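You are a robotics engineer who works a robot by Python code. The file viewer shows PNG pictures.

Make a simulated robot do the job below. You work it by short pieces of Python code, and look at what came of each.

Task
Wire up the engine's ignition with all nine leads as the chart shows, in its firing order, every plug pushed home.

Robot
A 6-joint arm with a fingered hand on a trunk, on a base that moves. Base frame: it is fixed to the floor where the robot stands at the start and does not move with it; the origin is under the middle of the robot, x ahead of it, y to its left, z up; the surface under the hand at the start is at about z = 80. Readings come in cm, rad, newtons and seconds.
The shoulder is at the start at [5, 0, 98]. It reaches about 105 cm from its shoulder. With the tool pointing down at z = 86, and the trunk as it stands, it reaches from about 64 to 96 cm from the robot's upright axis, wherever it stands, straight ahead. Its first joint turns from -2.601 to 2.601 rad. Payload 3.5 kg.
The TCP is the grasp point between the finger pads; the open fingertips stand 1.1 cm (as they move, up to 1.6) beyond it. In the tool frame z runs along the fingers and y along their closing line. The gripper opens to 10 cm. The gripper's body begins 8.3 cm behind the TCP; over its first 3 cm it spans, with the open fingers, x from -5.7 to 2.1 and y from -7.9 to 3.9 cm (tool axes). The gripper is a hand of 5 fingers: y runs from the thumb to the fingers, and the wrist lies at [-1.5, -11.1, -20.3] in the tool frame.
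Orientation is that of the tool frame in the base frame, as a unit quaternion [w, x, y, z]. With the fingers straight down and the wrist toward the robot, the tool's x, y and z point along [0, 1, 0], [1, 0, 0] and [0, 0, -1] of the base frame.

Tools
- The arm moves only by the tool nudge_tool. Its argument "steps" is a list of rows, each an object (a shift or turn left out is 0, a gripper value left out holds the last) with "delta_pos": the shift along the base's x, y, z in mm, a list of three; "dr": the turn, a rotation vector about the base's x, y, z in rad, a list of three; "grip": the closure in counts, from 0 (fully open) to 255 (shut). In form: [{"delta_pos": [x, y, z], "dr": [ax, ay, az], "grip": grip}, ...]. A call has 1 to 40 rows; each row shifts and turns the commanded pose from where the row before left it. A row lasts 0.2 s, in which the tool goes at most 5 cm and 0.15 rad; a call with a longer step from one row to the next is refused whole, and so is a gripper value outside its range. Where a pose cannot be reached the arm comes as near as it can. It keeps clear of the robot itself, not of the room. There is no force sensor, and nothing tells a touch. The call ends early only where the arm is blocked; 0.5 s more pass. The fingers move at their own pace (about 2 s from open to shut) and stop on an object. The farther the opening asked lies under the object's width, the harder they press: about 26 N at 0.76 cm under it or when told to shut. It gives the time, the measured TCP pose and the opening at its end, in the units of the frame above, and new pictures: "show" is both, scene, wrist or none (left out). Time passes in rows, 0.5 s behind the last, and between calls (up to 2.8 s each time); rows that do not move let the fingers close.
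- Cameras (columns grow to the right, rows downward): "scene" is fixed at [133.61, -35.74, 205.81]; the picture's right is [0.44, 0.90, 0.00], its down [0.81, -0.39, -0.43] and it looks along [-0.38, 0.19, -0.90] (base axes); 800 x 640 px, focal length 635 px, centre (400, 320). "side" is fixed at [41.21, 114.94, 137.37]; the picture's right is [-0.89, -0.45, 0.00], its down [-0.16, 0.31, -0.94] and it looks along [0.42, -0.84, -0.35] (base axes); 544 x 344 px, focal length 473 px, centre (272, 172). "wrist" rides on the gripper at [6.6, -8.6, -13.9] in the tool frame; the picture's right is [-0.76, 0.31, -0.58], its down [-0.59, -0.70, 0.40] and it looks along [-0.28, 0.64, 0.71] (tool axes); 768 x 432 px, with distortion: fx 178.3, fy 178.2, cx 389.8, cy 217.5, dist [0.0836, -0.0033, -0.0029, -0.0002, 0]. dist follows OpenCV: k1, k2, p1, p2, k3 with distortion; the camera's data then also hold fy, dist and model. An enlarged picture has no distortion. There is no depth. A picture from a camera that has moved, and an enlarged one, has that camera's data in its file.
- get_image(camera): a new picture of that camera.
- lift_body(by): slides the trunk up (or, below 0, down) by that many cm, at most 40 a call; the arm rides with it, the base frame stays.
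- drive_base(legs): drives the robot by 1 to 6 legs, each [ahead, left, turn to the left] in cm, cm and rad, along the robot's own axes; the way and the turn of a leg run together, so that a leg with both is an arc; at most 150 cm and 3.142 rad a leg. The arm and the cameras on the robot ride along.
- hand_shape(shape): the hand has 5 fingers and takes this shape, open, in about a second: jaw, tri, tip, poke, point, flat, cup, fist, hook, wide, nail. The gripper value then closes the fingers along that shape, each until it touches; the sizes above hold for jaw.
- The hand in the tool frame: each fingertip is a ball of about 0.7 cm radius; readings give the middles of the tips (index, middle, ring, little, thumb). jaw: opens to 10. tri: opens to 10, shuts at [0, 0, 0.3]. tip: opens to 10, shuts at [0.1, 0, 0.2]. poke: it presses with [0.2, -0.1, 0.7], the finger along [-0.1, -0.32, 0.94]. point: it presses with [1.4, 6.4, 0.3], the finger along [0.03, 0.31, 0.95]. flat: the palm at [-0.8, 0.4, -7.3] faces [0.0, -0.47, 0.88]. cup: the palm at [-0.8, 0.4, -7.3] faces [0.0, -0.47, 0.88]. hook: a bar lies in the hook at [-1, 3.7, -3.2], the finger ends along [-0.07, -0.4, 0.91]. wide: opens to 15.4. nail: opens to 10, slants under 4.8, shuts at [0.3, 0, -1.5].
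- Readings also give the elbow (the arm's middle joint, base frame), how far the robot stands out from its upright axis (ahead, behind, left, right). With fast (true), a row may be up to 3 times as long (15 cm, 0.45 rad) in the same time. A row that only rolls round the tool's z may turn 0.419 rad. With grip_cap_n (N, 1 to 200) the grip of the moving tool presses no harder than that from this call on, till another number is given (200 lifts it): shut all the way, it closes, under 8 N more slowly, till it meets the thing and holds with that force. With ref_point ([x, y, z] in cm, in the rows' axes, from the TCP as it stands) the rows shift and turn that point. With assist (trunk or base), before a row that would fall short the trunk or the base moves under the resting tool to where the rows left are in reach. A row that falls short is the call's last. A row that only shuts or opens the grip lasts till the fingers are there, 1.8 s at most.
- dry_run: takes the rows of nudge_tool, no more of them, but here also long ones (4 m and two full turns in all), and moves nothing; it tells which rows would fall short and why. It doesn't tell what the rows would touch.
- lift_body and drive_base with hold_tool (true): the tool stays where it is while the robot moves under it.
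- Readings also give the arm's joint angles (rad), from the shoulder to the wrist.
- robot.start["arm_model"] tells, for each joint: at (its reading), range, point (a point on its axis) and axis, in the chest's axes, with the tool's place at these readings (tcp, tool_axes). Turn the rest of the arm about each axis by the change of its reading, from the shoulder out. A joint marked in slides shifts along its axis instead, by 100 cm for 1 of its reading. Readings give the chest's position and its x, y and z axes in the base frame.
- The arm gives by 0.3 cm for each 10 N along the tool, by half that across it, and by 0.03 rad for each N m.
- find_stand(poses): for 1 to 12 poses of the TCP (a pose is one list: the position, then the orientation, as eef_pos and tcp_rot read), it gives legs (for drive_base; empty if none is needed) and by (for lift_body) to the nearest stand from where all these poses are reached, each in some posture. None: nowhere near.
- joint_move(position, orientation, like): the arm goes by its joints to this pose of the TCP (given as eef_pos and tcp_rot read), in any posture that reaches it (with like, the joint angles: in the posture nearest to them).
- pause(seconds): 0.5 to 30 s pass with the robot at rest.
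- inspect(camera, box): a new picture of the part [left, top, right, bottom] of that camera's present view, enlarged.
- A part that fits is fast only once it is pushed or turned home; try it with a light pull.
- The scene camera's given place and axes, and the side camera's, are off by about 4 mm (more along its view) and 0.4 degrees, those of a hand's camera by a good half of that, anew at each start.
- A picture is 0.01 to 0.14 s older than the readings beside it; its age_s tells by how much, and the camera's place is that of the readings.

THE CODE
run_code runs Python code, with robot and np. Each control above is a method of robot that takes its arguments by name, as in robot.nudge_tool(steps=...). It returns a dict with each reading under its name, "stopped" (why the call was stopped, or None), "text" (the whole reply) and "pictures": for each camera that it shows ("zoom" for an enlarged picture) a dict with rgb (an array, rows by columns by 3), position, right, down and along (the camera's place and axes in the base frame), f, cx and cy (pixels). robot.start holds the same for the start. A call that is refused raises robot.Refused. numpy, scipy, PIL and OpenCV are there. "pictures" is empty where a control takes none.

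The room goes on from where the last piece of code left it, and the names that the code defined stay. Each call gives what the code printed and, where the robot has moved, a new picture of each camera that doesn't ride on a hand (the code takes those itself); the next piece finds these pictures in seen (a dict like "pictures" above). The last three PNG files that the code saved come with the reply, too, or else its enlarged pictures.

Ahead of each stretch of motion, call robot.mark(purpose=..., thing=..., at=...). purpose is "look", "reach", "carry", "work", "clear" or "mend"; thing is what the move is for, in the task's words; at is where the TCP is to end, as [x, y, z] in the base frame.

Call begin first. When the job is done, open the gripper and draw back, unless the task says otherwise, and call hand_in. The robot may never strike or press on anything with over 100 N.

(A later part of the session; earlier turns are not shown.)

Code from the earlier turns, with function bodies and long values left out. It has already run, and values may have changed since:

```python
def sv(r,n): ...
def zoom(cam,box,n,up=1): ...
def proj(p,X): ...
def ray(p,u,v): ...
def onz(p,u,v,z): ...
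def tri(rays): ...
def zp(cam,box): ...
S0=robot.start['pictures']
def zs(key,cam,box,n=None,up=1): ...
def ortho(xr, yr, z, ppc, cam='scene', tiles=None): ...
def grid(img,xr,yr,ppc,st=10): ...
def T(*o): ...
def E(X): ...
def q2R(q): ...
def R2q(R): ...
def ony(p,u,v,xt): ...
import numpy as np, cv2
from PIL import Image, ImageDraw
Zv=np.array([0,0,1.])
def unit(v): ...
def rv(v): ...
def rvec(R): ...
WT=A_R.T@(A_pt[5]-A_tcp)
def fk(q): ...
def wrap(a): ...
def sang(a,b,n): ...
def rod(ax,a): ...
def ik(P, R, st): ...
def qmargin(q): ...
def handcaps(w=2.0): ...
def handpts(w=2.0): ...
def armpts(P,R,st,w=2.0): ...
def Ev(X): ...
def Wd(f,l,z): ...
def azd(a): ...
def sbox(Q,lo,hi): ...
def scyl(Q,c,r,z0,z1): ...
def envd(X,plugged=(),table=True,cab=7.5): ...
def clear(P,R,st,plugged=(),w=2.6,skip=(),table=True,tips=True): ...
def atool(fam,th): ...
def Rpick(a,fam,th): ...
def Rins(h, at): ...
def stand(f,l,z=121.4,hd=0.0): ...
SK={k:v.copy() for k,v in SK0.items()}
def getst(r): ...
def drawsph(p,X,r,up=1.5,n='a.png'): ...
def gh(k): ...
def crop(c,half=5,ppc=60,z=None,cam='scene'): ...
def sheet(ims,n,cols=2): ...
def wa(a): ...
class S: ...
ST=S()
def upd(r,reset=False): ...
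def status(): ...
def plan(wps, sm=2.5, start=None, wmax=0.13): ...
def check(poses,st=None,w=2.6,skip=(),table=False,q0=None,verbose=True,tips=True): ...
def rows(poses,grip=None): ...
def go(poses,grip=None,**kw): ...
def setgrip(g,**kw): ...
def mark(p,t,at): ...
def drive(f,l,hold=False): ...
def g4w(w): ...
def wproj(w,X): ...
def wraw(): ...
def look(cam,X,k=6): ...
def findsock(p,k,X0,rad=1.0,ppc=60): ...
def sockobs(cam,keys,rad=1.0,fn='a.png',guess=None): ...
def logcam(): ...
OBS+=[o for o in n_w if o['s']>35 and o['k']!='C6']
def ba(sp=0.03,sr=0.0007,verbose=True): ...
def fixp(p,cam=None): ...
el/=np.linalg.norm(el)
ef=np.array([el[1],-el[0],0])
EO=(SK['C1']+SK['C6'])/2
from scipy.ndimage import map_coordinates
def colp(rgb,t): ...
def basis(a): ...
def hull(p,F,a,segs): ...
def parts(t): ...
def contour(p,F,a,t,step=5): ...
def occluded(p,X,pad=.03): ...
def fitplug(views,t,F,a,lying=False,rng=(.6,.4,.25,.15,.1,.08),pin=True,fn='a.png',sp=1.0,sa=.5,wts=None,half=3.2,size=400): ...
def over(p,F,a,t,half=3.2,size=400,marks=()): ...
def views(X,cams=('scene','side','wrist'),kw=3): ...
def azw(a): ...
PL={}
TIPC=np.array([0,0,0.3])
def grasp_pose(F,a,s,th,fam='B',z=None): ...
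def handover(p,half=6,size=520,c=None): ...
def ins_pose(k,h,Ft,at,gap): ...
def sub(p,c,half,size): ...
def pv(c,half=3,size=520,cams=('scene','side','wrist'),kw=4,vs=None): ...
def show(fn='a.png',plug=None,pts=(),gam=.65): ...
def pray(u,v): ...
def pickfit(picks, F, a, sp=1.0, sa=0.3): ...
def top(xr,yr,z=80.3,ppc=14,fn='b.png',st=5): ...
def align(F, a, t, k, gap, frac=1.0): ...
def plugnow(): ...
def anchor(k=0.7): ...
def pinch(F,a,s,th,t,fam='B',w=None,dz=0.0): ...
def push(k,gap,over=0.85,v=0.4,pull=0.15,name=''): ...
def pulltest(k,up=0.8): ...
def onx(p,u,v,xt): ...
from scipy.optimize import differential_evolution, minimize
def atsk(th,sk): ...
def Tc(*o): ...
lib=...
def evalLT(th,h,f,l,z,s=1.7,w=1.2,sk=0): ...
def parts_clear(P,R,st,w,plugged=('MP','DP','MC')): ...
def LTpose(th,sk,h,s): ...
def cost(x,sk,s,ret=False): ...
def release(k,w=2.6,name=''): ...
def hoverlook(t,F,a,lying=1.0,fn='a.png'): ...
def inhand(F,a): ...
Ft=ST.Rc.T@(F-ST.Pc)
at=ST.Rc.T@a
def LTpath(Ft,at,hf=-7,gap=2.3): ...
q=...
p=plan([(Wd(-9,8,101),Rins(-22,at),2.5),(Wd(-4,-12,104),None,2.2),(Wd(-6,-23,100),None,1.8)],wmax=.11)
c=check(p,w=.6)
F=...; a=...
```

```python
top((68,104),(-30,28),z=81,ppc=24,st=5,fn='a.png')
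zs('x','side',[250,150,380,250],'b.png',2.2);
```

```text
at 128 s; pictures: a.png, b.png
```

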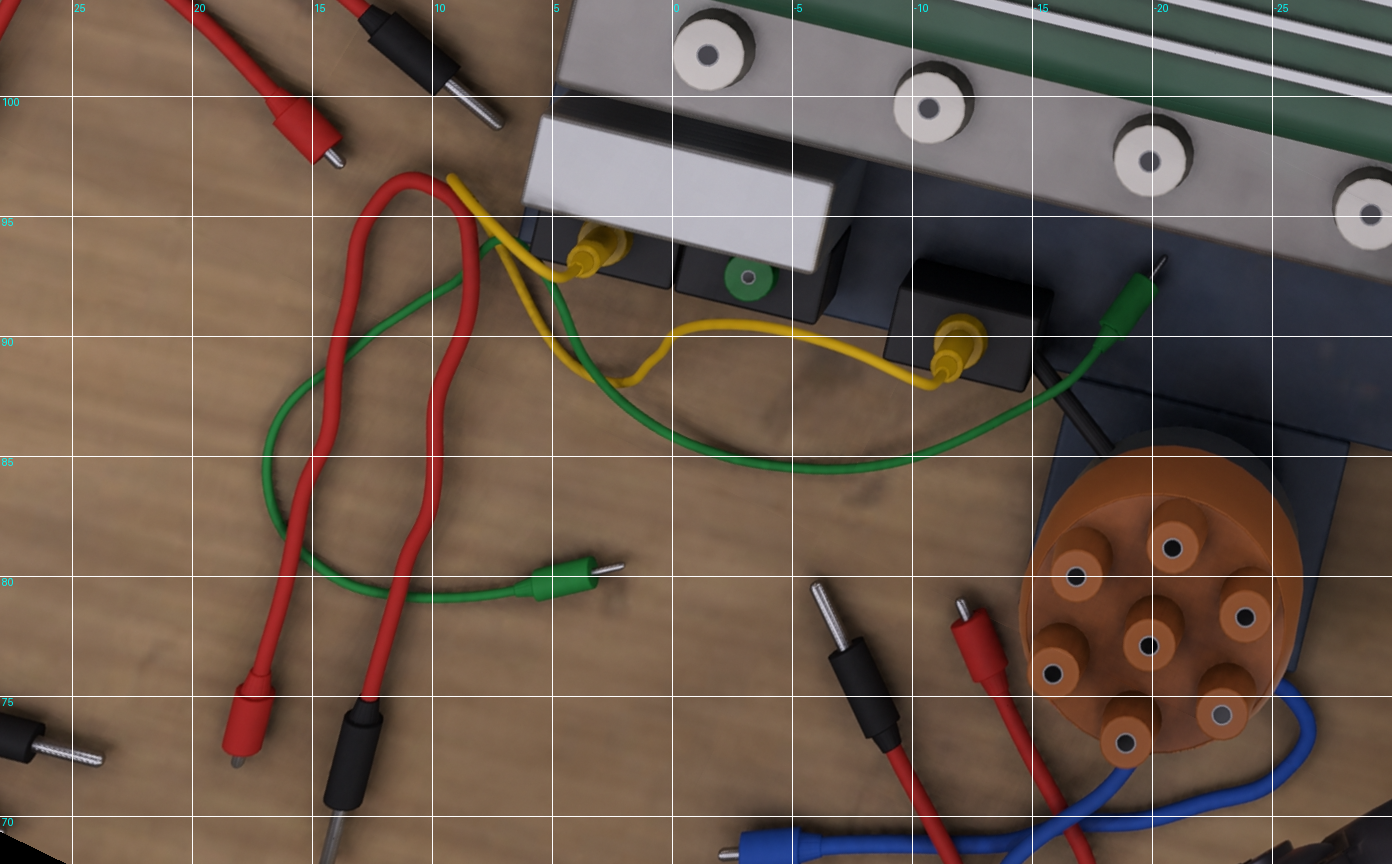

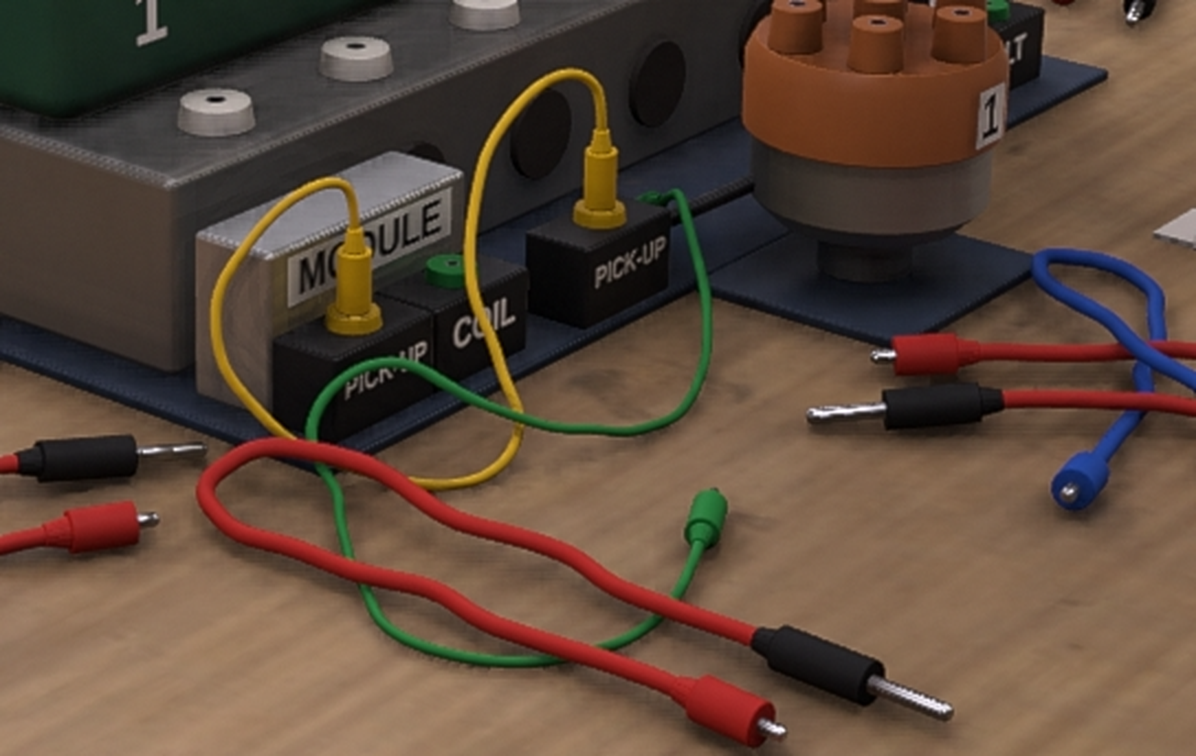

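```python
X=np.array([91.6,-19.2,81.5]); pv(X,4.5,kw=3); show('a.png',gam=.5)
```

```text
at 128 s; pictures: a.png
```

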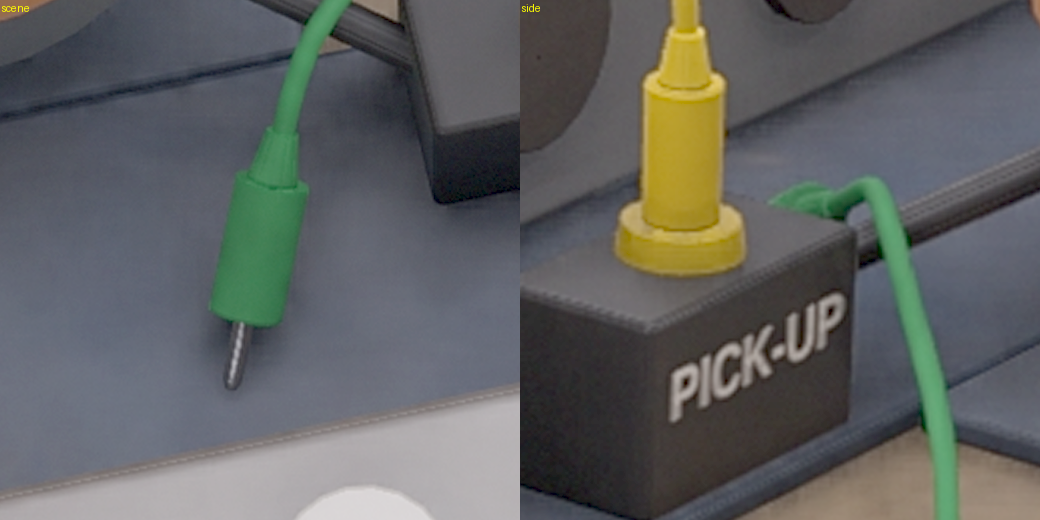

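```python
F,a=pickfit([(1.4,231,389),(0,244,318),(-2.45,272,180),(-3.35,283,130),(-2.45,808,216),(-3.35,840,203)],X,unit([.8,-.5,-.35]),sp=3,sa=1)
print(F,a,Ev(F),azw(a)+13.7,'tip',F+1.4*a); show('a.png',(F,a,'green'),gam=.5); PL['G1']=(F,a)
for fam in 'BA':
  for th in (10,20,30,40,50):
    Pg,Rg=grasp_pose(F,a,1.5,th,fam); 
    print(fam,th,{k:v for k,v in parts_clear(Pg,Rg,ST.st,2.2,('MP','DP')).items() if v[0]<1.5},[np.round(q,2) for q in ik(Pg,Rg,ST.st)])
```

```text
resid [0.06, 0.05, 0.0, 0.02, 0.08, 0.08]
[ 92.348 -19.829  81.3  ] [ 0.642 -0.525 -0.559] [[-7.573  3.833 81.3  ]] -25.612710848865706 tip [ 93.246 -20.565  80.518]
B 10 {'block': (-2.24, 'lit'), 'boxes': (1.42, 'idx'), 'dist': (1.26, 'thb'), 'sC3': (-0.57, 'plm'), 'sC4': (1.38, 'plm')} [array([ 0.96,  1.44,  0.  ,  0.42,  0.56, -1.96, -1.63]), array([ 0.96,  1.44,  0.  ,  0.42, -2.58,  1.96,  1.52])]
B 20 {'block': (-1.24, 'lit'), 'boxes': (1.04, 'idx'), 'dist': (0.91, 'thb'), 'sC3': (0.25, 'plm')} [array([ 0.97,  1.45,  0.  ,  0.39,  0.57, -1.83, -1.73]), array([ 0.97,  1.45,  0.  ,  0.39, -2.57,  1.83,  1.41])]
B 30 {'block': (-0.18, 'lit'), 'boxes': (0.65, 'idx'), 'dist': (0.25, 'thb'), 'sT6': (1.41, 'plm'), 'sC3': (1.2, 'plm')} [array([ 0.98,  1.46,  0.  ,  0.36,  0.6 , -1.71, -1.84]), array([ 0.98,  1.46,  0.  ,  0.36, -2.54,  1.71,  1.31])]
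B 40 {'block': (0.8, 'lit'), 'boxes': (0.25, 'idx'), 'dist': (-0.59, 'thb'), 'sT6': (0.38, 'plm'), 'sT2': (1.34, 'fln'), 'pDP': (1.31, 'plm')} [array([ 1.  ,  1.46,  0.  ,  0.32,  0.64, -1.58, -1.95]), array([ 1.  ,  1.46,  0.  ,  0.32, -2.5 ,  1.58,  1.19])]
B 50 {'boxes': (-0.13, 'idx'), 'dist': (-1.35, 'thb'), 'sT1': (0.53, 'cam'), 'sT3': (-0.26, 'plm'), 'sT6': (0.11, 'plm'), 'sT2': (0.73, 'fln'), 'sTC': (0.74, 'fln'), 'pDP': (0.35, 'plm')} [array([ 1.01,  1.44,  0.  ,  0.29,  0.7 , -1.46, -2.08]), array([ 1.01,  1.44,  0.  ,  0.29, -2.44,  1.46,  1.07])]
A 10 {'block': (0.26, 'thb'), 'cover': (-4.57, 'cam'), 'boxes': (1.18, 'thb'), 'dist': (0.42, 'rng'), 'sC3': (1.44, 'plm')} [array([ 0.71,  1.45,  0.  ,  0.36, -0.67, -1.79,  1.37]), array([ 0.71,  1.45,  0.  ,  0.36,  2.47,  1.79, -1.77])]
A 20 {'block': (1.41, 'thb'), 'cover': (-2.73, 'cam'), 'boxes': (0.93, 'thb'), 'dist': (-0.09, 'rng')} [array([ 0.71,  1.45,  0.  ,  0.33, -0.65, -1.66,  1.48]), array([ 0.71,  1.45,  0.  ,  0.33,  2.49,  1.66, -1.67])]
A 30 {'cover': (-0.37, 'cam'), 'boxes': (0.68, 'thb'), 'dist': (-0.7, 'plm'), 'sT3': (0.7, 'plm'), 'sT6': (1.02, 'plm'), 'pDP': (1.06, 'plm')} [array([ 0.71,  1.45,  0.  ,  0.29, -0.65, -1.52,  1.58]), array([ 0.71,  1.45,  0.  ,  0.29,  2.49,  1.52, -1.56])]
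A 40 {'boxes': (0.43, 'thb'), 'dist': (-1.25, 'plm'), 'sT3': (-0.29, 'plm'), 'sT6': (0.67, 'plm'), 'pDP': (-0.04, 'plm')} [array([ 0.71,  1.44,  0.  ,  0.26, -0.66, -1.37,  1.69]), array([ 0.71,  1.44,  0.  ,  0.26,  2.48,  1.37, -1.45])]
A 50 {'boxes': (0.15, 'thb'), 'dist': (-1.73, 'plm'), 'sT3': (-0.32, 'plm'), 'sT6': (0.81, 'plm'), 'pDP': (-0.55, 'plm')} [array([ 0.71,  1.42,  0.  ,  0.22, -0.69, -1.21,  1.82]), array([ 0.71,  1.42,  0.  ,  0.22,  2.45,  1.21, -1.32])]
at 128 s; pictures: a.png
```

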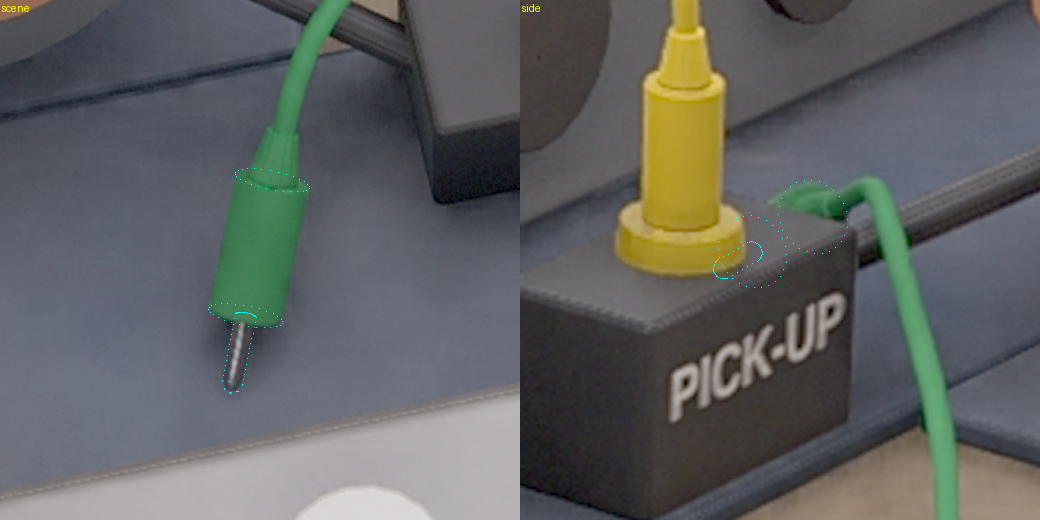

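```python
def gp2(F,a,s,th,roll,fam='B',deep=0.0):
    R=rv(unit(a)*np.radians(roll))@Rpick(a,fam,th); at=R.T@a; n=unit(Zv-at*at[2]); G=F-s*a+np.array([0,0,.15])
    return G-R@TIPC+deep*(R@n),R
res=[]
for th in range(22,44,3):
  for roll in range(-30,31,5):
    Pg,Rg=gp2(F,a,1.5,th,roll); c=parts_clear(Pg,Rg,ST.st,2.1,('MP','DP')); m=min(c.items(),key=lambda kv:kv[1][0]); res.append((m[1][0],th,roll,m[0],m[1][1],np.round(ik(Pg,Rg,ST.st)[0],2)))
res.sort(key=lambda x:-x[0])
for x in res[:8]: print(x)
for th in (22,25,28): print([x for x in res if x[1]==th][0])
```

```text
(0.07, 37, -5, 'dist', 'thb', array([ 0.97,  1.47,  0.  ,  0.33,  0.56, -1.62, -1.94]))
(0.04, 37, -10, 'boxes', 'idx', array([ 0.95,  1.48,  0.  ,  0.33,  0.48, -1.62, -1.96]))
(-0.01, 34, -5, 'block', 'lit', array([ 0.97,  1.47,  0.  ,  0.34,  0.54, -1.66, -1.9 ]))
(-0.08, 31, 0, 'block', 'lit', array([ 0.98,  1.46,  0.  ,  0.35,  0.6 , -1.7 , -1.85]))
(-0.08, 40, -10, 'boxes', 'idx', array([ 0.96,  1.47,  0.  ,  0.32,  0.5 , -1.59, -2.  ]))
(-0.09, 34, 0, 'dist', 'thb', array([ 0.99,  1.46,  0.  ,  0.34,  0.62, -1.66, -1.88]))
(-0.11, 28, 5, 'block', 'lit', array([ 1.  ,  1.45,  0.  ,  0.36,  0.67, -1.73, -1.79]))
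(-0.14, 37, -15, 'boxes', 'idx', array([ 0.93,  1.48,  0.  ,  0.33,  0.41, -1.62, -1.99]))
(-0.23, 22, 15, 'dist', 'thb', array([ 1.03,  1.42,  0.  ,  0.38,  0.81, -1.8 , -1.68]))
(-0.16, 25, 10, 'block', 'lit', array([ 1.02,  1.44,  0.  ,  0.37,  0.74, -1.77, -1.73]))
(-0.11, 28, 5, 'block', 'lit', array([ 1.  ,  1.45,  0.  ,  0.36,  0.67, -1.73, -1.79]))
at 128 s; pictures: none, as the robot has not moved
```

```python
def gp3(F,a,s,th,roll,sk,fam='B'):
    R0_=rv(unit(a)*np.radians(roll))@Rpick(a,fam,th); n=np.cross(a,R0_[:,1]); R=rv(unit(n)*np.radians(sk))@R0_; G=F-s*a+np.array([0,0,.15])
    return G-R@TIPC,R
for fam in 'BA':
  for skm in (0.01,12,22):
    def cst(x,ret=False):
        Pg,Rg=gp3(F,a,x[3],x[0],x[1],x[2],fam); c=parts_clear(Pg,Rg,stand(-74,25,118),2.0,('MP','DP')); s=sorted(c.items(),key=lambda kv:kv[1][0])
        return s[:3] if ret else -s[0][1][0]
    o=differential_evolution(cst,[(15,55),(-35,35),(-skm,skm),(1.2,1.9)],maxiter=14,popsize=8,seed=1,polish=False); print(fam,np.round(o.x,1),cst(o.x,True))
c=ST.P+ST.R@np.array([-2,0,-4]); pv(c,7,size=700,cams=('scene','side'))
ims=[]
for p in ST.pv:
    im=Image.fromarray(np.clip(255*(p['rgb']/255.)**.55,0,255).astype(np.uint8)); d=ImageDraw.Draw(im)
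    for n,a_,b_,r in handcaps(0.0):
        if n not in('lit','rng','mid'): continue
        for e in (a_,b_):
            Xe=ST.P+ST.R@np.array(e); u,v=proj(p,Xe)[0]; k=r*p['f']/((Xe-p['position'])@p['along']); d.ellipse([u-k,v-k,u+k,v+k],outline={'lit':(255,255,0),'rng':(255,0,255),'mid':(0,255,0)}[n])
    ims.append(im)
sheet(ims,'a.png',2); print(ST.tips)
```

```text
B [38.9 -7.2 -0.   1.2] [('block', (0.23, 'lit')), ('boxes', (0.23, 'idx')), ('dist', (0.25, 'thb'))]
B [37.4 -5.6 11.7  1.3] [('dist', (0.34, 'thb')), ('block', (0.35, 'lit')), ('boxes', (0.35, 'idx'))]
B [34.8 -7.5 21.4  1.9] [('dist', (0.63, 'thb')), ('boxes', (0.64, 'idx')), ('block', (0.65, 'lit'))]
A [33.6 -7.6 -0.   1.3] [('dist', (-0.23, 'rng')), ('cover', (-0.21, 'cam')), ('pDP', (-0.21, 'plm'))]
A [ 32.2 -14.7  -6.9   1.2] [('pDP', (-0.11, 'plm')), ('dist', (-0.09, 'rng')), ('cover', (-0.03, 'cam'))]
A [ 31.  -16.5  -9.4   1.5] [('dist', (-0.13, 'lit')), ('boxes', (-0.12, 'thb')), ('pDP', (0.11, 'plm'))]
[[ 0.22  0.34  0.08]
 [-0.9  -1.39 -4.18]
 [-2.31 -1.78 -4.76]
 [-3.19 -1.78 -5.52]
 [-0.05 -0.68  0.35]]
at 128 s; pictures: a.png
```

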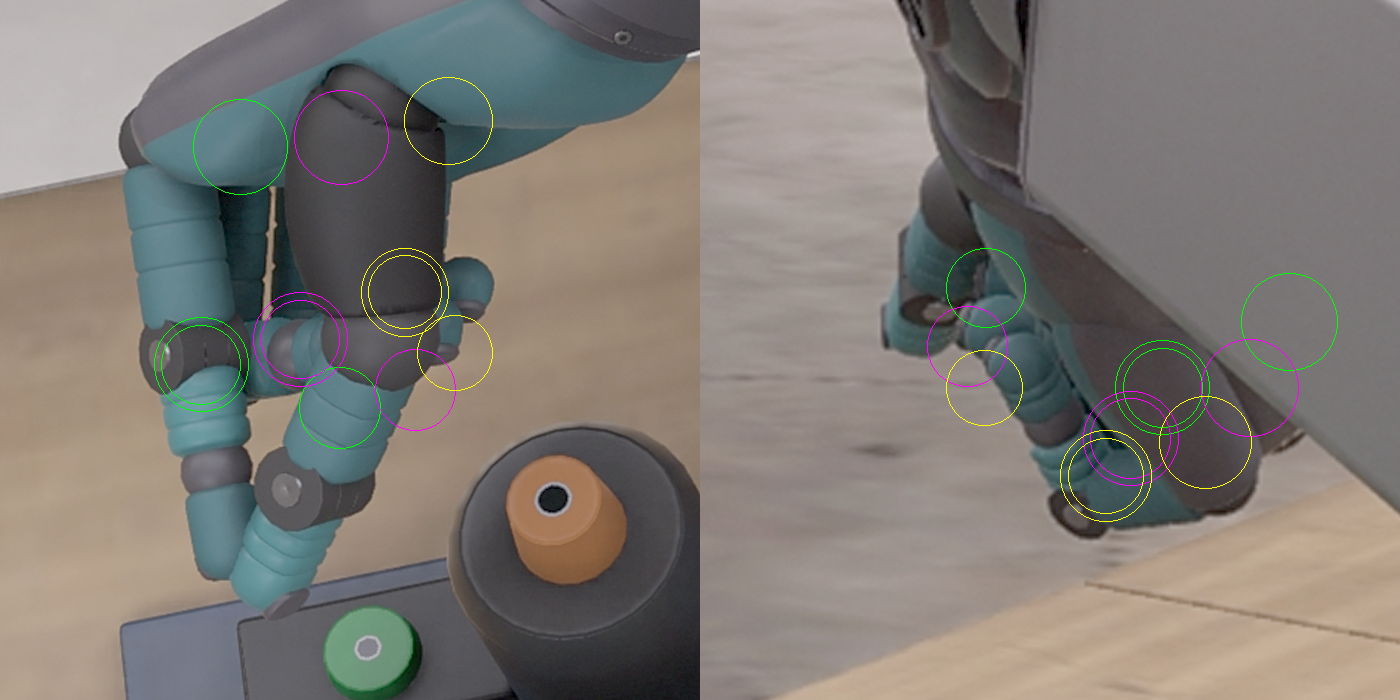

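```python
lib=lib.replace("('lit',(-3.49,-1.39,-4.21),(-4.5,1.3,-5.0),.75),('lit',(-4.5,1.3,-5.0),(-4.8,1.1,-8.6),.9)","('lit',(-3.4,-1.6,-5.0),(-4.8,1.3,-5.0),.78),('lit',(-4.8,1.3,-5.0),(-5.0,1.1,-8.6),.92)"); open('lib.py','w').write(lib); exec(lib)
lib10=r'''
from scipy.ndimage import distance_transform_edt
def mosaic(cam,box,k=4):
    H,W=S0[cam]['rgb'].shape[:2]; w,h=W//k,H//k; u0,v0,u1,v1=box; out=np.zeros(((v1-v0)*k,(u1-u0)*k,3),np.uint8); b=S0[cam]
    q={a:b[a] for a in('position','right','down','along')}; q.update(f=b['f']*k,cx=(b['cx']-u0)*k,cy=(b['cy']-v0)*k,cam=cam)
    for u in range(u0,u1,w-4):
        for v in range(v0,v1,h-4):
            uu,vv=min(u,W-w),min(v,H-h); p=zp(cam,[uu,vv,uu+w,vv+h]); s=q['f']/p['f']
            M=np.array([[s,0,q['cx']-s*p['cx']+.5*s-.5],[0,s,q['cy']-s*p['cy']+.5*s-.5]])
            im=cv2.warpAffine(p['rgb'],M,out.shape[1::-1]); m=cv2.warpAffine(np.ones(p['rgb'].shape[:2],np.float32),M,out.shape[1::-1])>.99; out[m]=im[m]
    q['rgb']=out; return fixp(q)
def trace(pts,t,ps,pd,zr=(80,105)):
    D=distance_transform_edt(colp(pd['rgb'],t)>.5); out=[]
    for u,v in pts:
        zs_=np.arange(zr[0],zr[1],.04); X=np.array([onz(ps,u,v,z) for z in zs_]); uv=proj(pd,X); d=map_coordinates(D,[uv[:,1]-.5,uv[:,0]-.5],order=1)
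        pk=[i for i in range(1,len(d)-1) if d[i]>1 and d[i]>=d[max(0,i-8):i+9].max()]; pk=[i for j,i in enumerate(pk) if j==0 or i-pk[j-1]>8]
        out.append([X[i] for i in pk]); print((u,v),[np.round(Ev(X[i])[0],1).tolist() for i in pk])
    return out
'''
open('lib10.py','w').write(lib10); exec(lib10)
ps=mosaic('scene',(360,250,550,400),5); pd=mosaic('side',(250,150,370,250),6)
Image.fromarray(ps['rgb']).save('a.png')
m=colp(ps['rgb'],'green')>.5; pts=[]
for u in range(170,700,30):
    v=np.where(m[280:520,u])[0]
    if len(v): 
        g=np.split(v,np.where(np.diff(v)>2)[0]+1)[0]; pts.append((u,int(280+g.mean())))
trace(pts,'green',ps,pd,(79.8,90));
```

```text
(170, 501) [[-13.8, 7.2, 80.6], [-13.3, 7.1, 81.8], [-13.0, 7.0, 82.5], [-12.5, 6.9, 83.7]]
(200, 464) [[-14.9, 8.7, 81.4], [-14.5, 8.6, 82.2], [-13.6, 8.4, 84.4]]
(230, 429) [[-15.8, 10.2, 82.1], [-15.5, 10.1, 83.0], [-14.6, 9.9, 85.1]]
(260, 402) [[-17.0, 11.8, 81.6], [-16.4, 11.7, 82.9], [-16.1, 11.6, 83.8], [-15.6, 11.4, 84.9], [-15.3, 11.4, 85.6], [-14.9, 11.3, 86.4]]
(290, 381) [[-18.0, 13.4, 81.0], [-15.4, 12.6, 86.8]]
(320, 365) [[-18.6, 14.8, 80.5], [-15.7, 13.9, 87.2]]
(350, 354) [[-19.1, 16.3, 80.1], [-15.7, 15.2, 87.6]]
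(380, 344) [[-19.2, 17.7, 80.1]]
(410, 337) [[-19.2, 19.0, 80.2]]
(440, 333) [[-19.0, 20.3, 80.5]]
(470, 331) [[-18.7, 21.5, 80.9]]
(500, 333) [[-18.2, 22.7, 81.2]]
(530, 338) [[-17.5, 23.8, 81.6]]
(560, 348) [[-16.5, 24.8, 82.2]]
(590, 363) [[-15.2, 25.7, 82.9], [-13.5, 24.8, 86.8]]
(620, 386) [[-13.6, 26.5, 83.7]]
(650, 404) [[-12.5, 27.5, 83.8]]
(680, 424) [[-11.6, 28.7, 83.0]]
at 128 s; pictures: a.png
```

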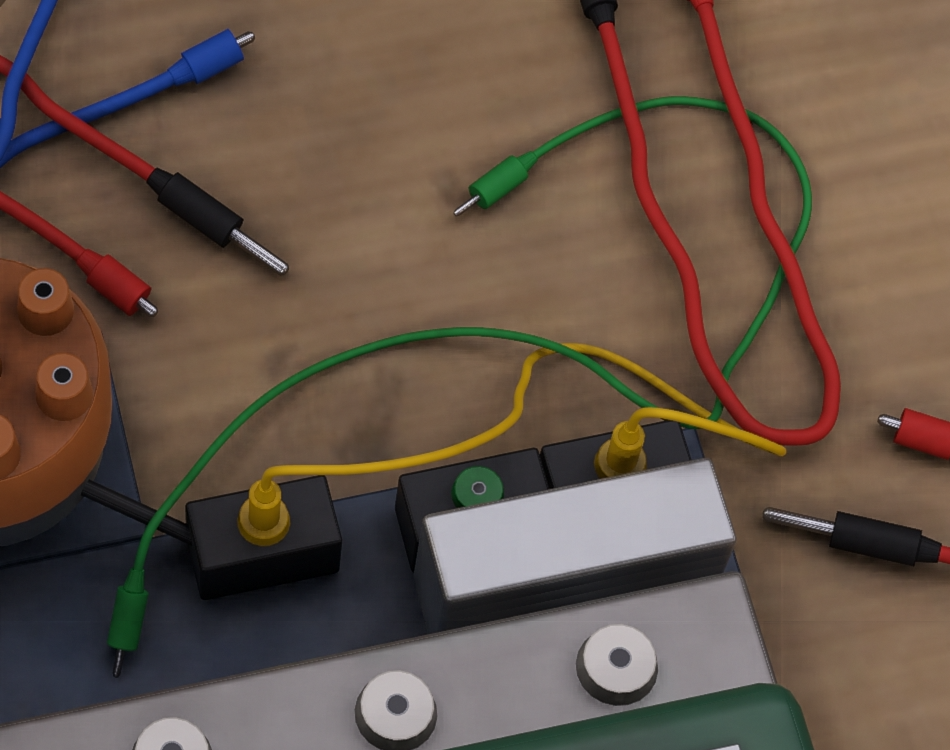

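```python
def eortho(fr,lr,z,ppc,p):
    H=int((fr[1]-fr[0])*ppc);W=int((lr[1]-lr[0])*ppc); fs=fr[1]-(np.arange(H)+.5)/ppc; ls=lr[1]-(np.arange(W)+.5)/ppc
    P=EO+np.repeat(fs,W)[:,None]*ef+np.tile(ls,H)[:,None]*el+z*Zv; mp=(proj(p,P)-.5).reshape(H,W,2).astype(np.float32)
    o=cv2.remap(p['rgb'],mp[...,0],mp[...,1],cv2.INTER_CUBIC); return grid(np.clip(255*(o/255.)**.55,0,255).astype(np.uint8),fr,lr,ppc,2)
p=look('scene',Wd(-10,3,85)); p=fixp(p)
pv(Wd(-13,4,86),9,size=800,cams=('side',)); q=ST.pv[0]
im=Image.fromarray(np.clip(255*(q['rgb']/255.)**.6,0,255).astype(np.uint8)); d=ImageDraw.Draw(im)
th=np.linspace(0,6.28,80); ring=np.stack([np.cos(th),np.sin(th),0*th],1); c=SK['TC'].copy()
for r_,z in ((5.5,89.7),(5.0,90.6),(5.5,86.6)):
    c[2]=z; d.point([tuple(x) for x in proj(q,c+r_*ring)],fill=(0,255,255))
for f_ in (-12.3,-9.0):
    for l_ in (7.35,13.35):
        for z in (80.3,83.9): u,v=proj(q,Wd(f_,l_,z))[0]; d.ellipse([u-2,v-2,u+2,v+2],outline=(255,0,255))
sheet([eortho((-16,-2),(0,16),83.9,48,p),im],'a.png',2)
print(Ev(onz(p,*proj(p,Wd(-2.9,3,88.55))[0],88.55)))
eortho((-8,2),(-4,12),88.55,48,p).save('b.png')
```

```text
[[-2.901  2.997 88.55 ]]
at 128 s; pictures: a.png, b.png
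```

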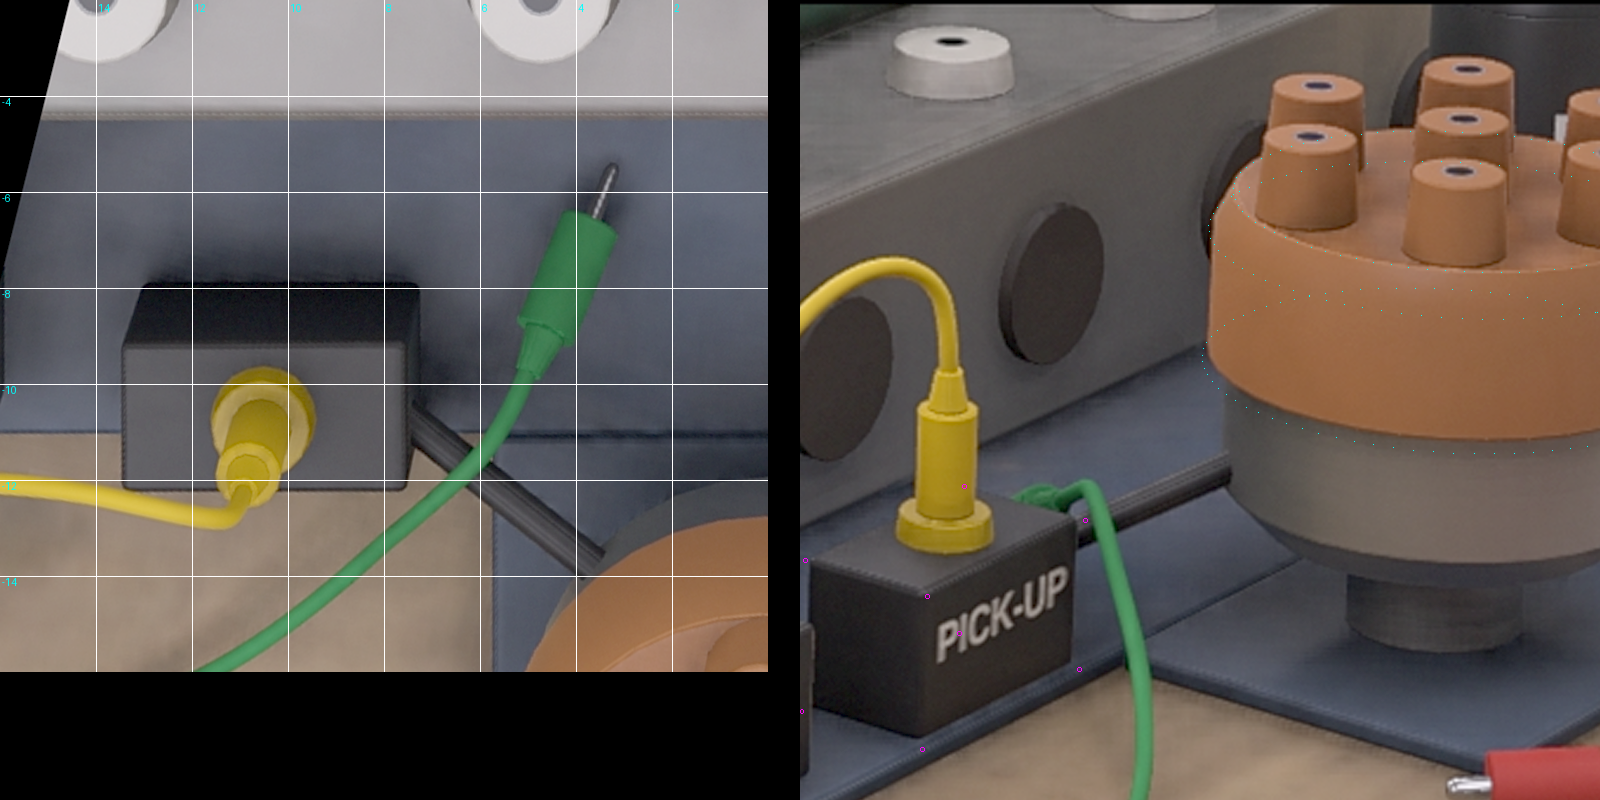

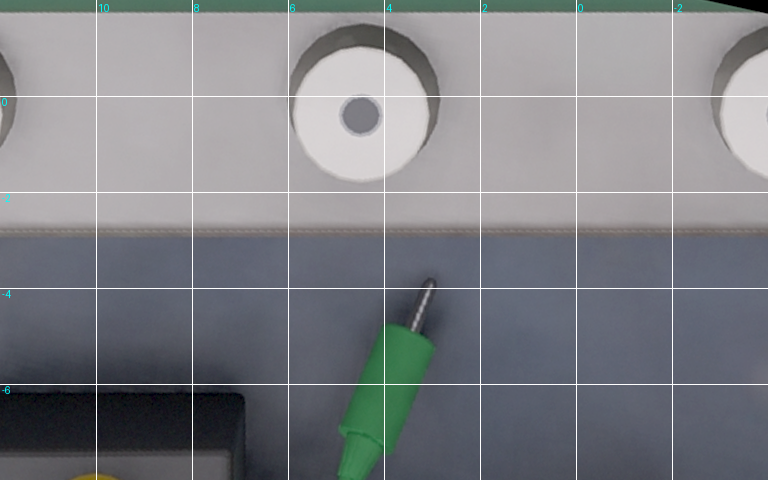

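```python
lib=lib.replace("(-12.4,7.3,80),(-8.9,13.4,84.4)","(-12.2,7.5,80),(-9.1,13.45,84.4)").replace("D['dist']=scyl(Q,(-16.9,-.15),5.5,80,91.3)","tc=Ev(SK['TC'])[0]; D['dist']=np.minimum(scyl(Q0,tc,4.98,87.3,90.3)-.4,scyl(Q0,tc,5.0,80,87))"); open('lib.py','w').write(lib); exec(lib)
for skm in (0.01,8):
    def cst(x,ret=False):
        Pg,Rg=gp3(F,a,x[3],x[0],x[1],x[2],'B'); c=parts_clear(Pg,Rg,ST.st,1.95,('MP','DP')); s=sorted(c.items(),key=lambda kv:kv[1][0])
        return s[:4] if ret else -s[0][1][0]
    o=differential_evolution(cst,[(15,55),(-35,35),(-skm,skm),(1.25,1.8)],maxiter=16,popsize=8,seed=2,polish=False); print(np.round(o.x,1),cst(o.x,True))
    Pg,Rg=gp3(F,a,o.x[3],*o.x[:3]); print(ik(Pg,Rg,ST.st)[0],'at',Rg.T@a)
    for d in (1,2,3,4,6,8,10):
        c=parts_clear(Pg-Rg[:,2]*d*.5+Zv*d*.5,Rg,ST.st,1.95,('MP','DP')); print('  ',d,sorted(c.items(),key=lambda kv:kv[1][0])[:3])
```

```text
[42.7 -9.7  0.   1.3] [('block', (0.24, 'lit')), ('boxes', (0.24, 'idx')), ('dist', (0.25, 'thb')), ('pDP', (0.41, 'plm'))]
[ 0.961  1.471  0.     0.313  0.518 -1.551 -2.029] at [-0.735 -0.     0.678]
   1 [('dist', (0.24, 'thb')), ('block', (0.31, 'lit')), ('pDP', (0.31, 'plm'))]
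   2 [('pDP', (0.21, 'plm')), ('dist', (0.27, 'thb')), ('block', (0.85, 'lit'))]
   3 [('pDP', (0.25, 'plm')), ('dist', (0.35, 'thb')), ('sT6', (1.32, 'thb'))]
   4 [('dist', (0.48, 'thb')), ('pDP', (0.74, 'plm')), ('sT6', (1.3, 'thb'))]
   6 [('dist', (1.15, 'thb')), ('pDP', (1.39, 'idx')), ('sT6', (1.4, 'thb'))]
   8 [('dist', (1.7, 'thb')), ('pDP', (1.82, 'idx')), ('sT6', (2.17, 'thb'))]
   10 [('dist', (2.63, 'thb')), ('pDP', (2.64, 'idx')), ('sT6', (2.69, 'thb'))]
[39.9 -7.8  7.5  1.4] [('dist', (0.26, 'thb')), ('block', (0.28, 'lit')), ('boxes', (0.33, 'idx')), ('sT6', (1.04, 'plm'))]
[ 0.977  1.465  0.     0.339  0.575 -1.679 -2.077] at [-0.761 -0.131  0.636]
   1 [('dist', (0.22, 'thb')), ('block', (0.36, 'lit')), ('boxes', (1.03, 'idx'))]
   2 [('dist', (0.21, 'thb')), ('block', (0.91, 'lit')), ('pDP', (1.0, 'plm'))]
   3 [('dist', (0.43, 'thb')), ('sT6', (1.01, 'thb')), ('pDP', (1.24, 'plm'))]
   4 [('dist', (0.48, 'thb')), ('sT6', (0.99, 'thb')), ('pDP', (1.74, 'idx'))]
   6 [('dist', (1.11, 'thb')), ('sT6', (1.12, 'thb')), ('pDP', (2.11, 'idx'))]
   8 [('dist', (1.6, 'thb')), ('sT6', (1.84, 'thb')), ('pDP', (2.52, 'idx'))]
   10 [('sT6', (2.33, 'thb')), ('dist', (2.49, 'thb')), ('pDP', (3.23, 'idx'))]
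at 128 s; pictures: none, as the robot has not moved
```

```python
Pg,Rg=gp3(F,a,1.3,42,-9,0); up=unit(-Rg[:,2]+Zv)
mark('mend','green lead plug, regrip',Pg)
path=plan([(Wd(-7,-12,104),rv(rvec(Rg@ST.Rc.T)*.4)@ST.Rc,2.5),(Pg+up*17,Rg,2.5),(Pg+up*6,Rg,1.5)]); c=check(path,w=2.0)
if c[0]>.8 and c[1]>0.02:
    go(path,grip=g4w(1.95)); F2,a2=hoverlook('green',F,a,lying=False)
```

```text
rows 30 clear (1.12, 'dist', 'thb', 29) qmargin (np.float64(-0.131), 9, array([ 0.9 ,  1.72,  0.  ,  0.34, -0.28, -1.55,  3.13])) jump 6.18 qend [ 0.96  1.55  0.    0.31  0.52 -1.62 -1.98]
at 128 s; pictures: none, as the robot has not moved
```

```python
def jR(q0,q1,t,st=None):
    st=st or ST.st; return rod(Zv,st[2])@fk(q0+(q1-q0)*t)[1]
def jpath(pts,R1,v=2.5,q0=None,br=0,start=None,st=None,n=4):
    # waypoints along the polyline pts with the orientation following a joint-space blend
    st=st or ST.st; P0=ST.Pc if start is None else start; q0=ST.q if q0 is None else q0; q1=ik(pts[-1],R1,st)[br]
    pl=[np.array(P0)]+[np.array(p) for p in pts]; L=np.r_[0,np.cumsum([np.linalg.norm(b-a_) for a_,b in zip(pl,pl[1:])])]; out=[]
    for t in sorted(set(np.round(np.r_[np.arange(1,n+1)/n,L[1:]/L[-1]],4))):
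        P=np.array([np.interp(t*L[-1],L,[p[j] for p in pl]) for j in range(3)]); out.append((P,R1 if t>.999 else jR(q0,q1,t,st),v))
    return out
path=plan(jpath([Wd(-11,-10,103),Pg+up*19],Rg)+[(Pg+up*6,Rg,1.5)],wmax=.14); c=check(path,w=2.0)
if c[0]>.8 and c[1]>0.02 and c[2]<.5:
    go(path,grip=g4w(1.95)); F2,a2=hoverlook('green',F,a,lying=False)
```

```text
rows 41 clear (1.12, 'dist', 'thb', 40) qmargin (np.float64(0.046), 21, array([ 1.  ,  1.73,  0.  ,  0.32,  0.3 , -1.53, -0.79])) jump 0.17 qend [ 0.96  1.55  0.    0.31  0.52 -1.62 -1.98]
!! time_s: 133.3
eef_pos: [89.29, -22.96, 101.9]
tcp_rot: [-0.1, 0.656, 0.744, -0.083]
width: 2.25
shape: tip
fingertips: [[0.04, 1.69, 0.32], [-0.9, -1.19, -3.32], [-2.35, -1.56, -4.08], [-3.29, -1.57, -4.87], [-0.02, -1.88, 0.32]]
joint angles: [0.984, 1.726, 0.0, 0.318, 0.361, -1.578, -1.065]
elbow: [78.47, -17.64, 122.91]
out of reach, approached as far as the arm can: row 25 (row 25: the arm would meet the robot's body; short by 0.7 cm and 0.105 rad)
joints allow a turn about the tool's z of: [2.443, 0.0]
trunk travel left (down, up): [-61.5, 9.5]
robot x, y, heading: [35.52, 39.23, -0.003]
stands out: [60.2, 32.7, 31.1, 71.1]
chest position: [35.39, 39.52, 111.95]
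chest axes: [[1.0, 0.0014, 0.0009], [-0.0014, 1.0, 0.0007], [-0.0009, -0.0008, 1.0]]
t 133.3 P [ 89.29 -22.96 101.9 ] E [ -9.813   0.074 101.9  ] err [-2.091 -4.443 13.156] rerr [ 0.083  0.205 -0.873] w 2.25 stopped None
   q [ 0.984  1.726  0.     0.318  0.361 -1.578 -1.065] stand [-76.839  48.203 111.95 ] 0.001 idx [0.04 1.69 0.32] thb [-0.02 -1.88  0.32]
Traceback (most recent call last):
  File "code76", line 12, in <module>
    go(path,grip=g4w(1.95)); F2,a2=hoverlook('green',F,a,lying=False)
    ~~^^^^^^^^^^^^^^^^^^^^^
RuntimeError: move fell short
at 133 s; pictures: scene, side
```

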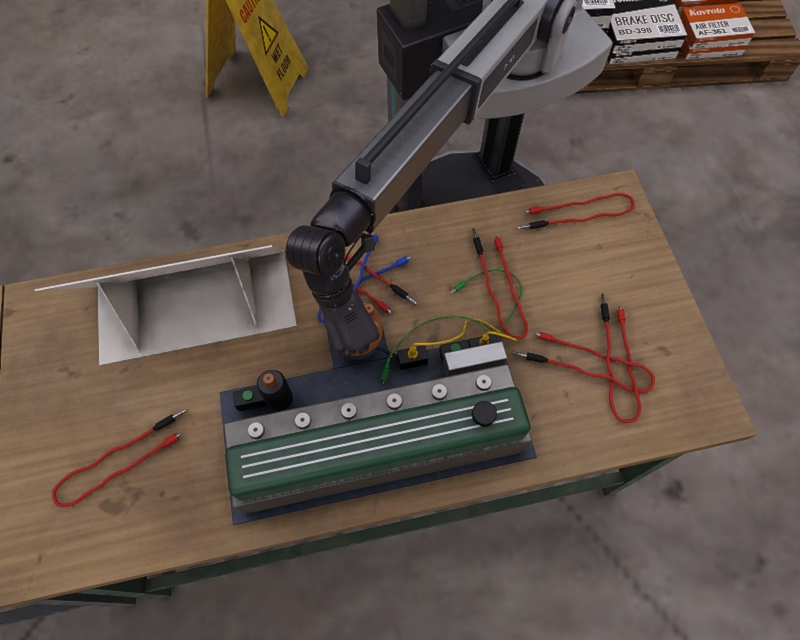

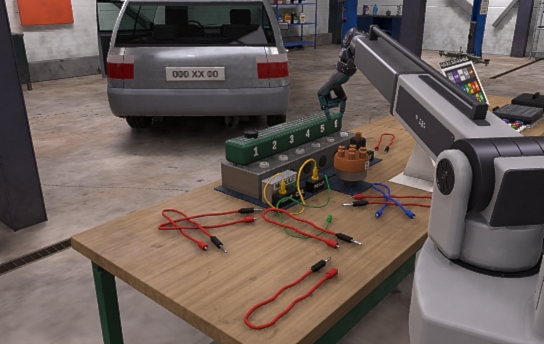

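```python
upd(ST.r,True)
lib11=r'''
def selfd(P,R,st):
    S=np.array([st[0]+5.07*np.cos(st[2]),st[1]+5.07*np.sin(st[2]),st[3]]); W=P+R@WT; b=unit(W-S); s=unit(np.cross(Zv,b)); u=np.cross(b,s)
    X=P+np.array([(6.7,-8.9,-14.4),(6.9,-10.3,-16.2)])@R.T-W; Q=np.stack([X@b,X@s,X@u],1)
    return float(min(sbox(Q,(-60,-4.4,-4.4),(-8.4,4.4,4.4)).min(),(np.hypot(np.hypot(Q[:,1],Q[:,2]),np.clip(Q[:,0]+3,0,None))-3.8).min())-1.5)
def dry(poses):
    ok=True; P,R=ST.Pc,ST.Rc; rs=rows(poses)
    if len(rs)>40:
        idx=np.unique(np.round(np.linspace(0,len(poses)-1,40)).astype(int)); rs=rows([poses[i] for i in idx])
    t=robot.dry_run(steps=rs)['text']
    if not t.startswith('every row is in reach'): print('DRY:',t[:500]); return False
    return True
def safe(path,cmin=.5,**kw):
    c=check(path,**kw); sd=min(selfd(P,R,ST.st) for P,R in path); print('   self',round(sd,2))
    return c[0]>cmin and c[1]>0.01 and c[2]<.5 and dry(path)
'''
open('lib11.py','w').write(lib11); exec(lib11)
print('now',selfd(ST.P,ST.R,ST.st),[round(selfd(P,R,ST.st),2) for P,R in path[20:41:2]])
for f,l,z in [(-77,48,121),(-78,40,121),(-80,30,121),(-82,20,121),(-85,20,121)]:
    st_=stand(f,l,z); print((f,l,z),[(round(selfd(Pg+up*d,Rg,st_),2)) for d in (0,6,14)],np.round(ik(Pg,Rg,st_)[0],2),'cur',round(selfd(ST.P,ST.R,st_),2),np.round(ik(ST.P,ST.R,st_)[0],2))
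```

```text
now -1.3506051887530148 [1.42, -0.71, -1.61, -2.12, -1.72, -1.18, -0.92, -0.67, -0.36, -0.05, 0.08]
(-77, 48, 121) [1.75, 1.09, 0.19] [ 0.96  1.36  0.    0.33  0.53 -1.46 -2.07] cur -0.99 [ 0.98  1.61  0.    0.31  0.36 -1.47 -1.1 ]
(-78, 40, 121) [1.75, 1.05, 0.07] [ 0.87  1.35  0.    0.29  0.54 -1.41 -2.  ] cur -0.65 [ 0.89  1.61  0.    0.26  0.35 -1.44 -1.02]
(-80, 30, 121) [1.65, 1.02, -0.02] [ 0.74  1.34  0.    0.25  0.55 -1.33 -1.9 ] cur 0.19 [ 0.76  1.62  0.    0.22  0.33 -1.4  -0.9 ]
(-82, 20, 121) [1.65, 1.04, -0.03] [ 0.6   1.33  0.    0.23  0.55 -1.25 -1.78] cur 1.37 [ 0.62  1.62  0.    0.2   0.29 -1.36 -0.76]
(-85, 20, 121) [1.6, 0.98, -0.05] [ 0.58  1.34  0.    0.26  0.54 -1.25 -1.76] cur 1.52 [ 0.6   1.62  0.    0.23  0.29 -1.35 -0.74]
at 133 s; pictures: none, as the robot has not moved
```

```python
r=robot.lift_body(by=9.0,hold_tool=True); upd(r,True); status()
q1=ik(Pg+up*12,Rg,ST.st)[0]; qm=(ST.q+q1)/2; qm[5]=-1.25; qm[6]=-1.35; Rm=rod(Zv,ST.st[2])@fk(qm)[1]
path=plan([(Wd(-9.5,2,100),Rm,2),(Pg+up*12,Rg,2),(Pg+up*6,Rg,1.5)],wmax=.11); print([round(selfd(P,R,ST.st),2) for P,R in path])
if safe(path,.8,w=2.0):
    go(path); F2,a2=hoverlook('green',F,a,lying=False)
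```

```text
t 135.4 P [ 89.21 -23.07 102.  ] E [ -9.865  -0.052 102.   ] err [0. 0. 0.] rerr [0. 0. 0.] w 2.25 stopped None
   q [ 0.984  1.613  0.     0.307  0.365 -1.471 -1.105] stand [-76.831  48.041 120.93 ] 0.001 idx [0.04 1.69 0.32] thb [-0.02 -1.88  0.32]
[-0.96, -0.83, -0.48, -0.08, 0.05, -0.0, -0.01, 0.04, 0.14, 0.28, 0.46, 0.64, 0.8, 0.96, 1.06, 1.09]
rows 16 clear (1.12, 'dist', 'thb', 15) qmargin (np.float64(0.095), 15, array([ 0.96,  1.43,  0.  ,  0.31,  0.52, -1.52, -2.03])) jump 0.1 qend [ 0.96  1.43  0.    0.31  0.52 -1.52 -2.03]
   self -0.96
t 139.0 P [ 91.35 -18.37  88.43] E [-8.885  5.019 88.43 ] err [-0.037  0.175 -0.016] rerr [0.004 0.003 0.   ] w 2.25 stopped None
   q [ 0.956  1.431  0.     0.314  0.522 -1.525 -2.028] stand [-76.834  48.051 120.93 ] 0.001 idx [0.04 1.69 0.32] thb [-0.02 -1.88  0.32]
anchor: cam-tcp [-0.05  -0.154  0.135] Pc [ 91.344 -18.476  88.482]
plug [ 92.295 -19.765  81.213] [ 0.641 -0.492 -0.589] az -37.5 [('scene', 33, 0.022), ('side', 3, 0.028), ('wrist', 9, 0.014)]
at 139 s; pictures: scene, side, a.png
```

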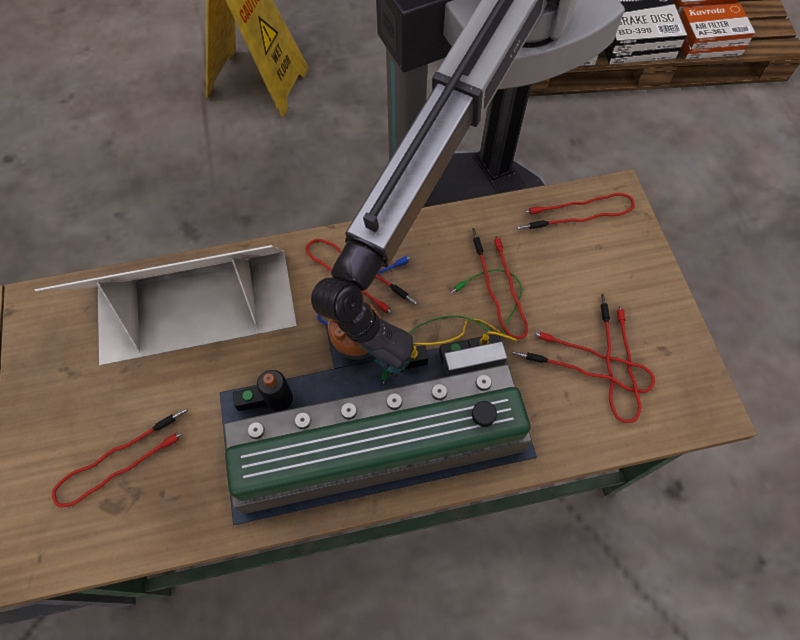

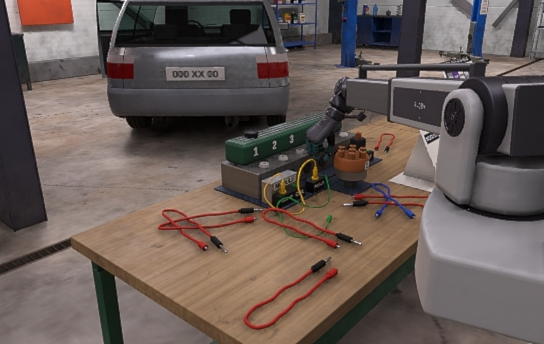

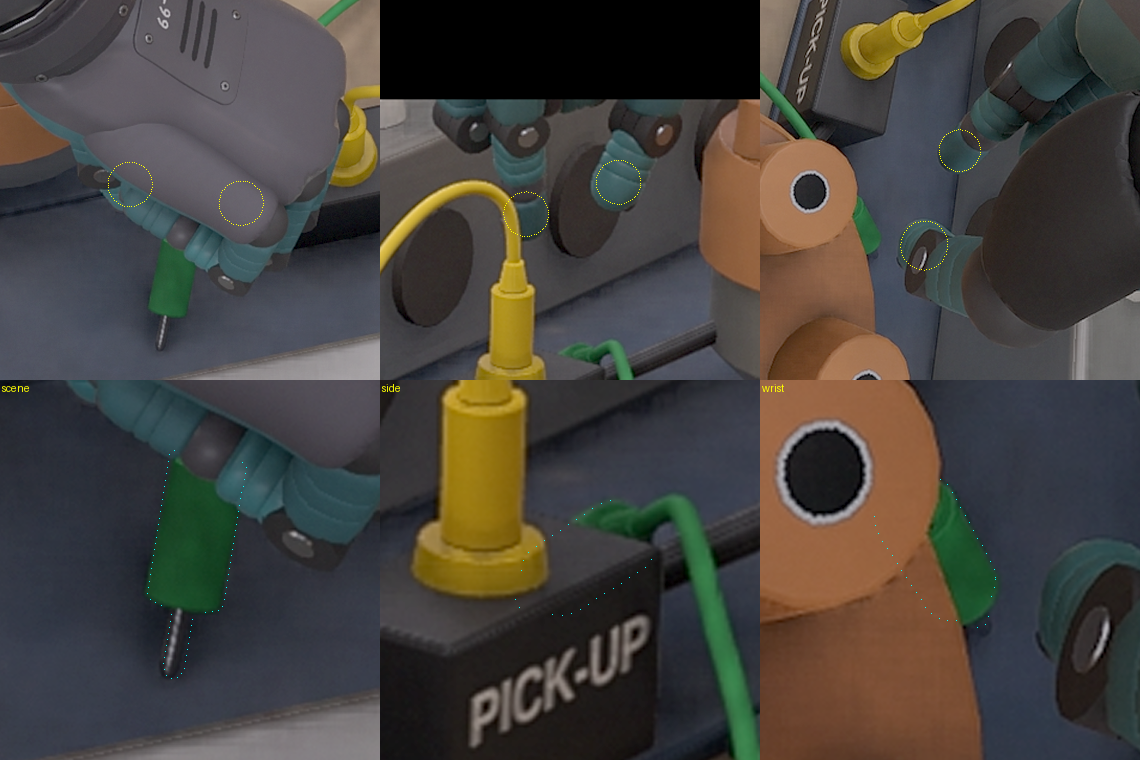

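```python
n=sockobs('wrist',[k for k in SK if k not in ST.plugged],rad=.6,fn='b.png'); print([(o['k'],int(o['s'])) for o in n])
OBS+=[o for o in n if o['s']>60]; old={k:v.copy() for k,v in SK.items()}; ba(0.07,0.002); print({k:np.round(SK[k]-old[k],2) for k in('MC','TC','LT','C1')})
dv=SK['T3']-old['T3']
F=np.array([92.32,-19.79,81.25])+dv; a=unit([.641,-.51,-.573])
Pg,Rg=gp3(F-np.array([0,0,.15])+Zv*0,a,1.3,42,-9,0)
print(Pg,ST.Pc,sorted(parts_clear(Pg,Rg,ST.st,1.95,('MP','DP')).items(),key=lambda kv:kv[1][0])[:4])
```

```text
[('T1', 58), ('T5', 92), ('T3', 103), ('T6', 97), ('T2', 98), ('TC', 111), ('MC', 59), ('C1', 91), ('C2', 0), ('C3', 0), ('C4', 109)]
cost 12.8 n 92 rms [0.007, 0.007, 0.027] max 0.086 T2 wrist 0
scene [-0.156  0.451  0.287] [-3.7 -2.4  2.5] sd [0.258 0.325 0.23 ] [2.6 2.  1.8]
side [0.307 0.206 0.472] [-0.8 -1.4 -0.3] sd [0.258 0.209 0.247] [1.4 1.8 1.7]
wrist [ 0.062 -0.073 -0.083] [-0.1 -5.4  2.6] sd [0.125 0.115 0.123] [1.7 1.8 1.6]
views [[-0.01, -0.02, 0.0, -0.01, 0.27, 1.58], [0.02, 0.01, -0.09, -1.22, -0.47, -1.06], [0.01, -0.0, 0.03, 0.71, 0.28, 0.56], [-0.01, 0.0, 0.05, 0.47, -1.33, -0.41]]
MP [95.116  1.655 84.702] [0.106 0.113 0.148]
T1 [ 78.662 -20.568  92.5  ] [0.106 0.109 0.144]
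C1 [104.008  -4.084  89.906] [0.108 0.115 0.147]
C6 [ 93.687 -46.8    89.902] [0.132 0.129 0.149]
LT [ 84.592 -46.262  84.703] [0.135 0.131 0.148]
{'MC': array([ 0.05, -0.12,  0.04]), 'TC': array([ 0.04, -0.1 ,  0.02]), 'LT': array([ 0.03, -0.08,  0.04]), 'C1': array([ 0.05, -0.14,  0.04])}
[ 91.522 -19.183  82.318] [ 91.344 -18.476  88.482] [('block', (0.09, 'lit')), ('dist', (0.33, 'thb')), ('boxes', (0.34, 'idx')), ('pDP', (0.58, 'plm'))]
at 139 s; pictures: b.png
```

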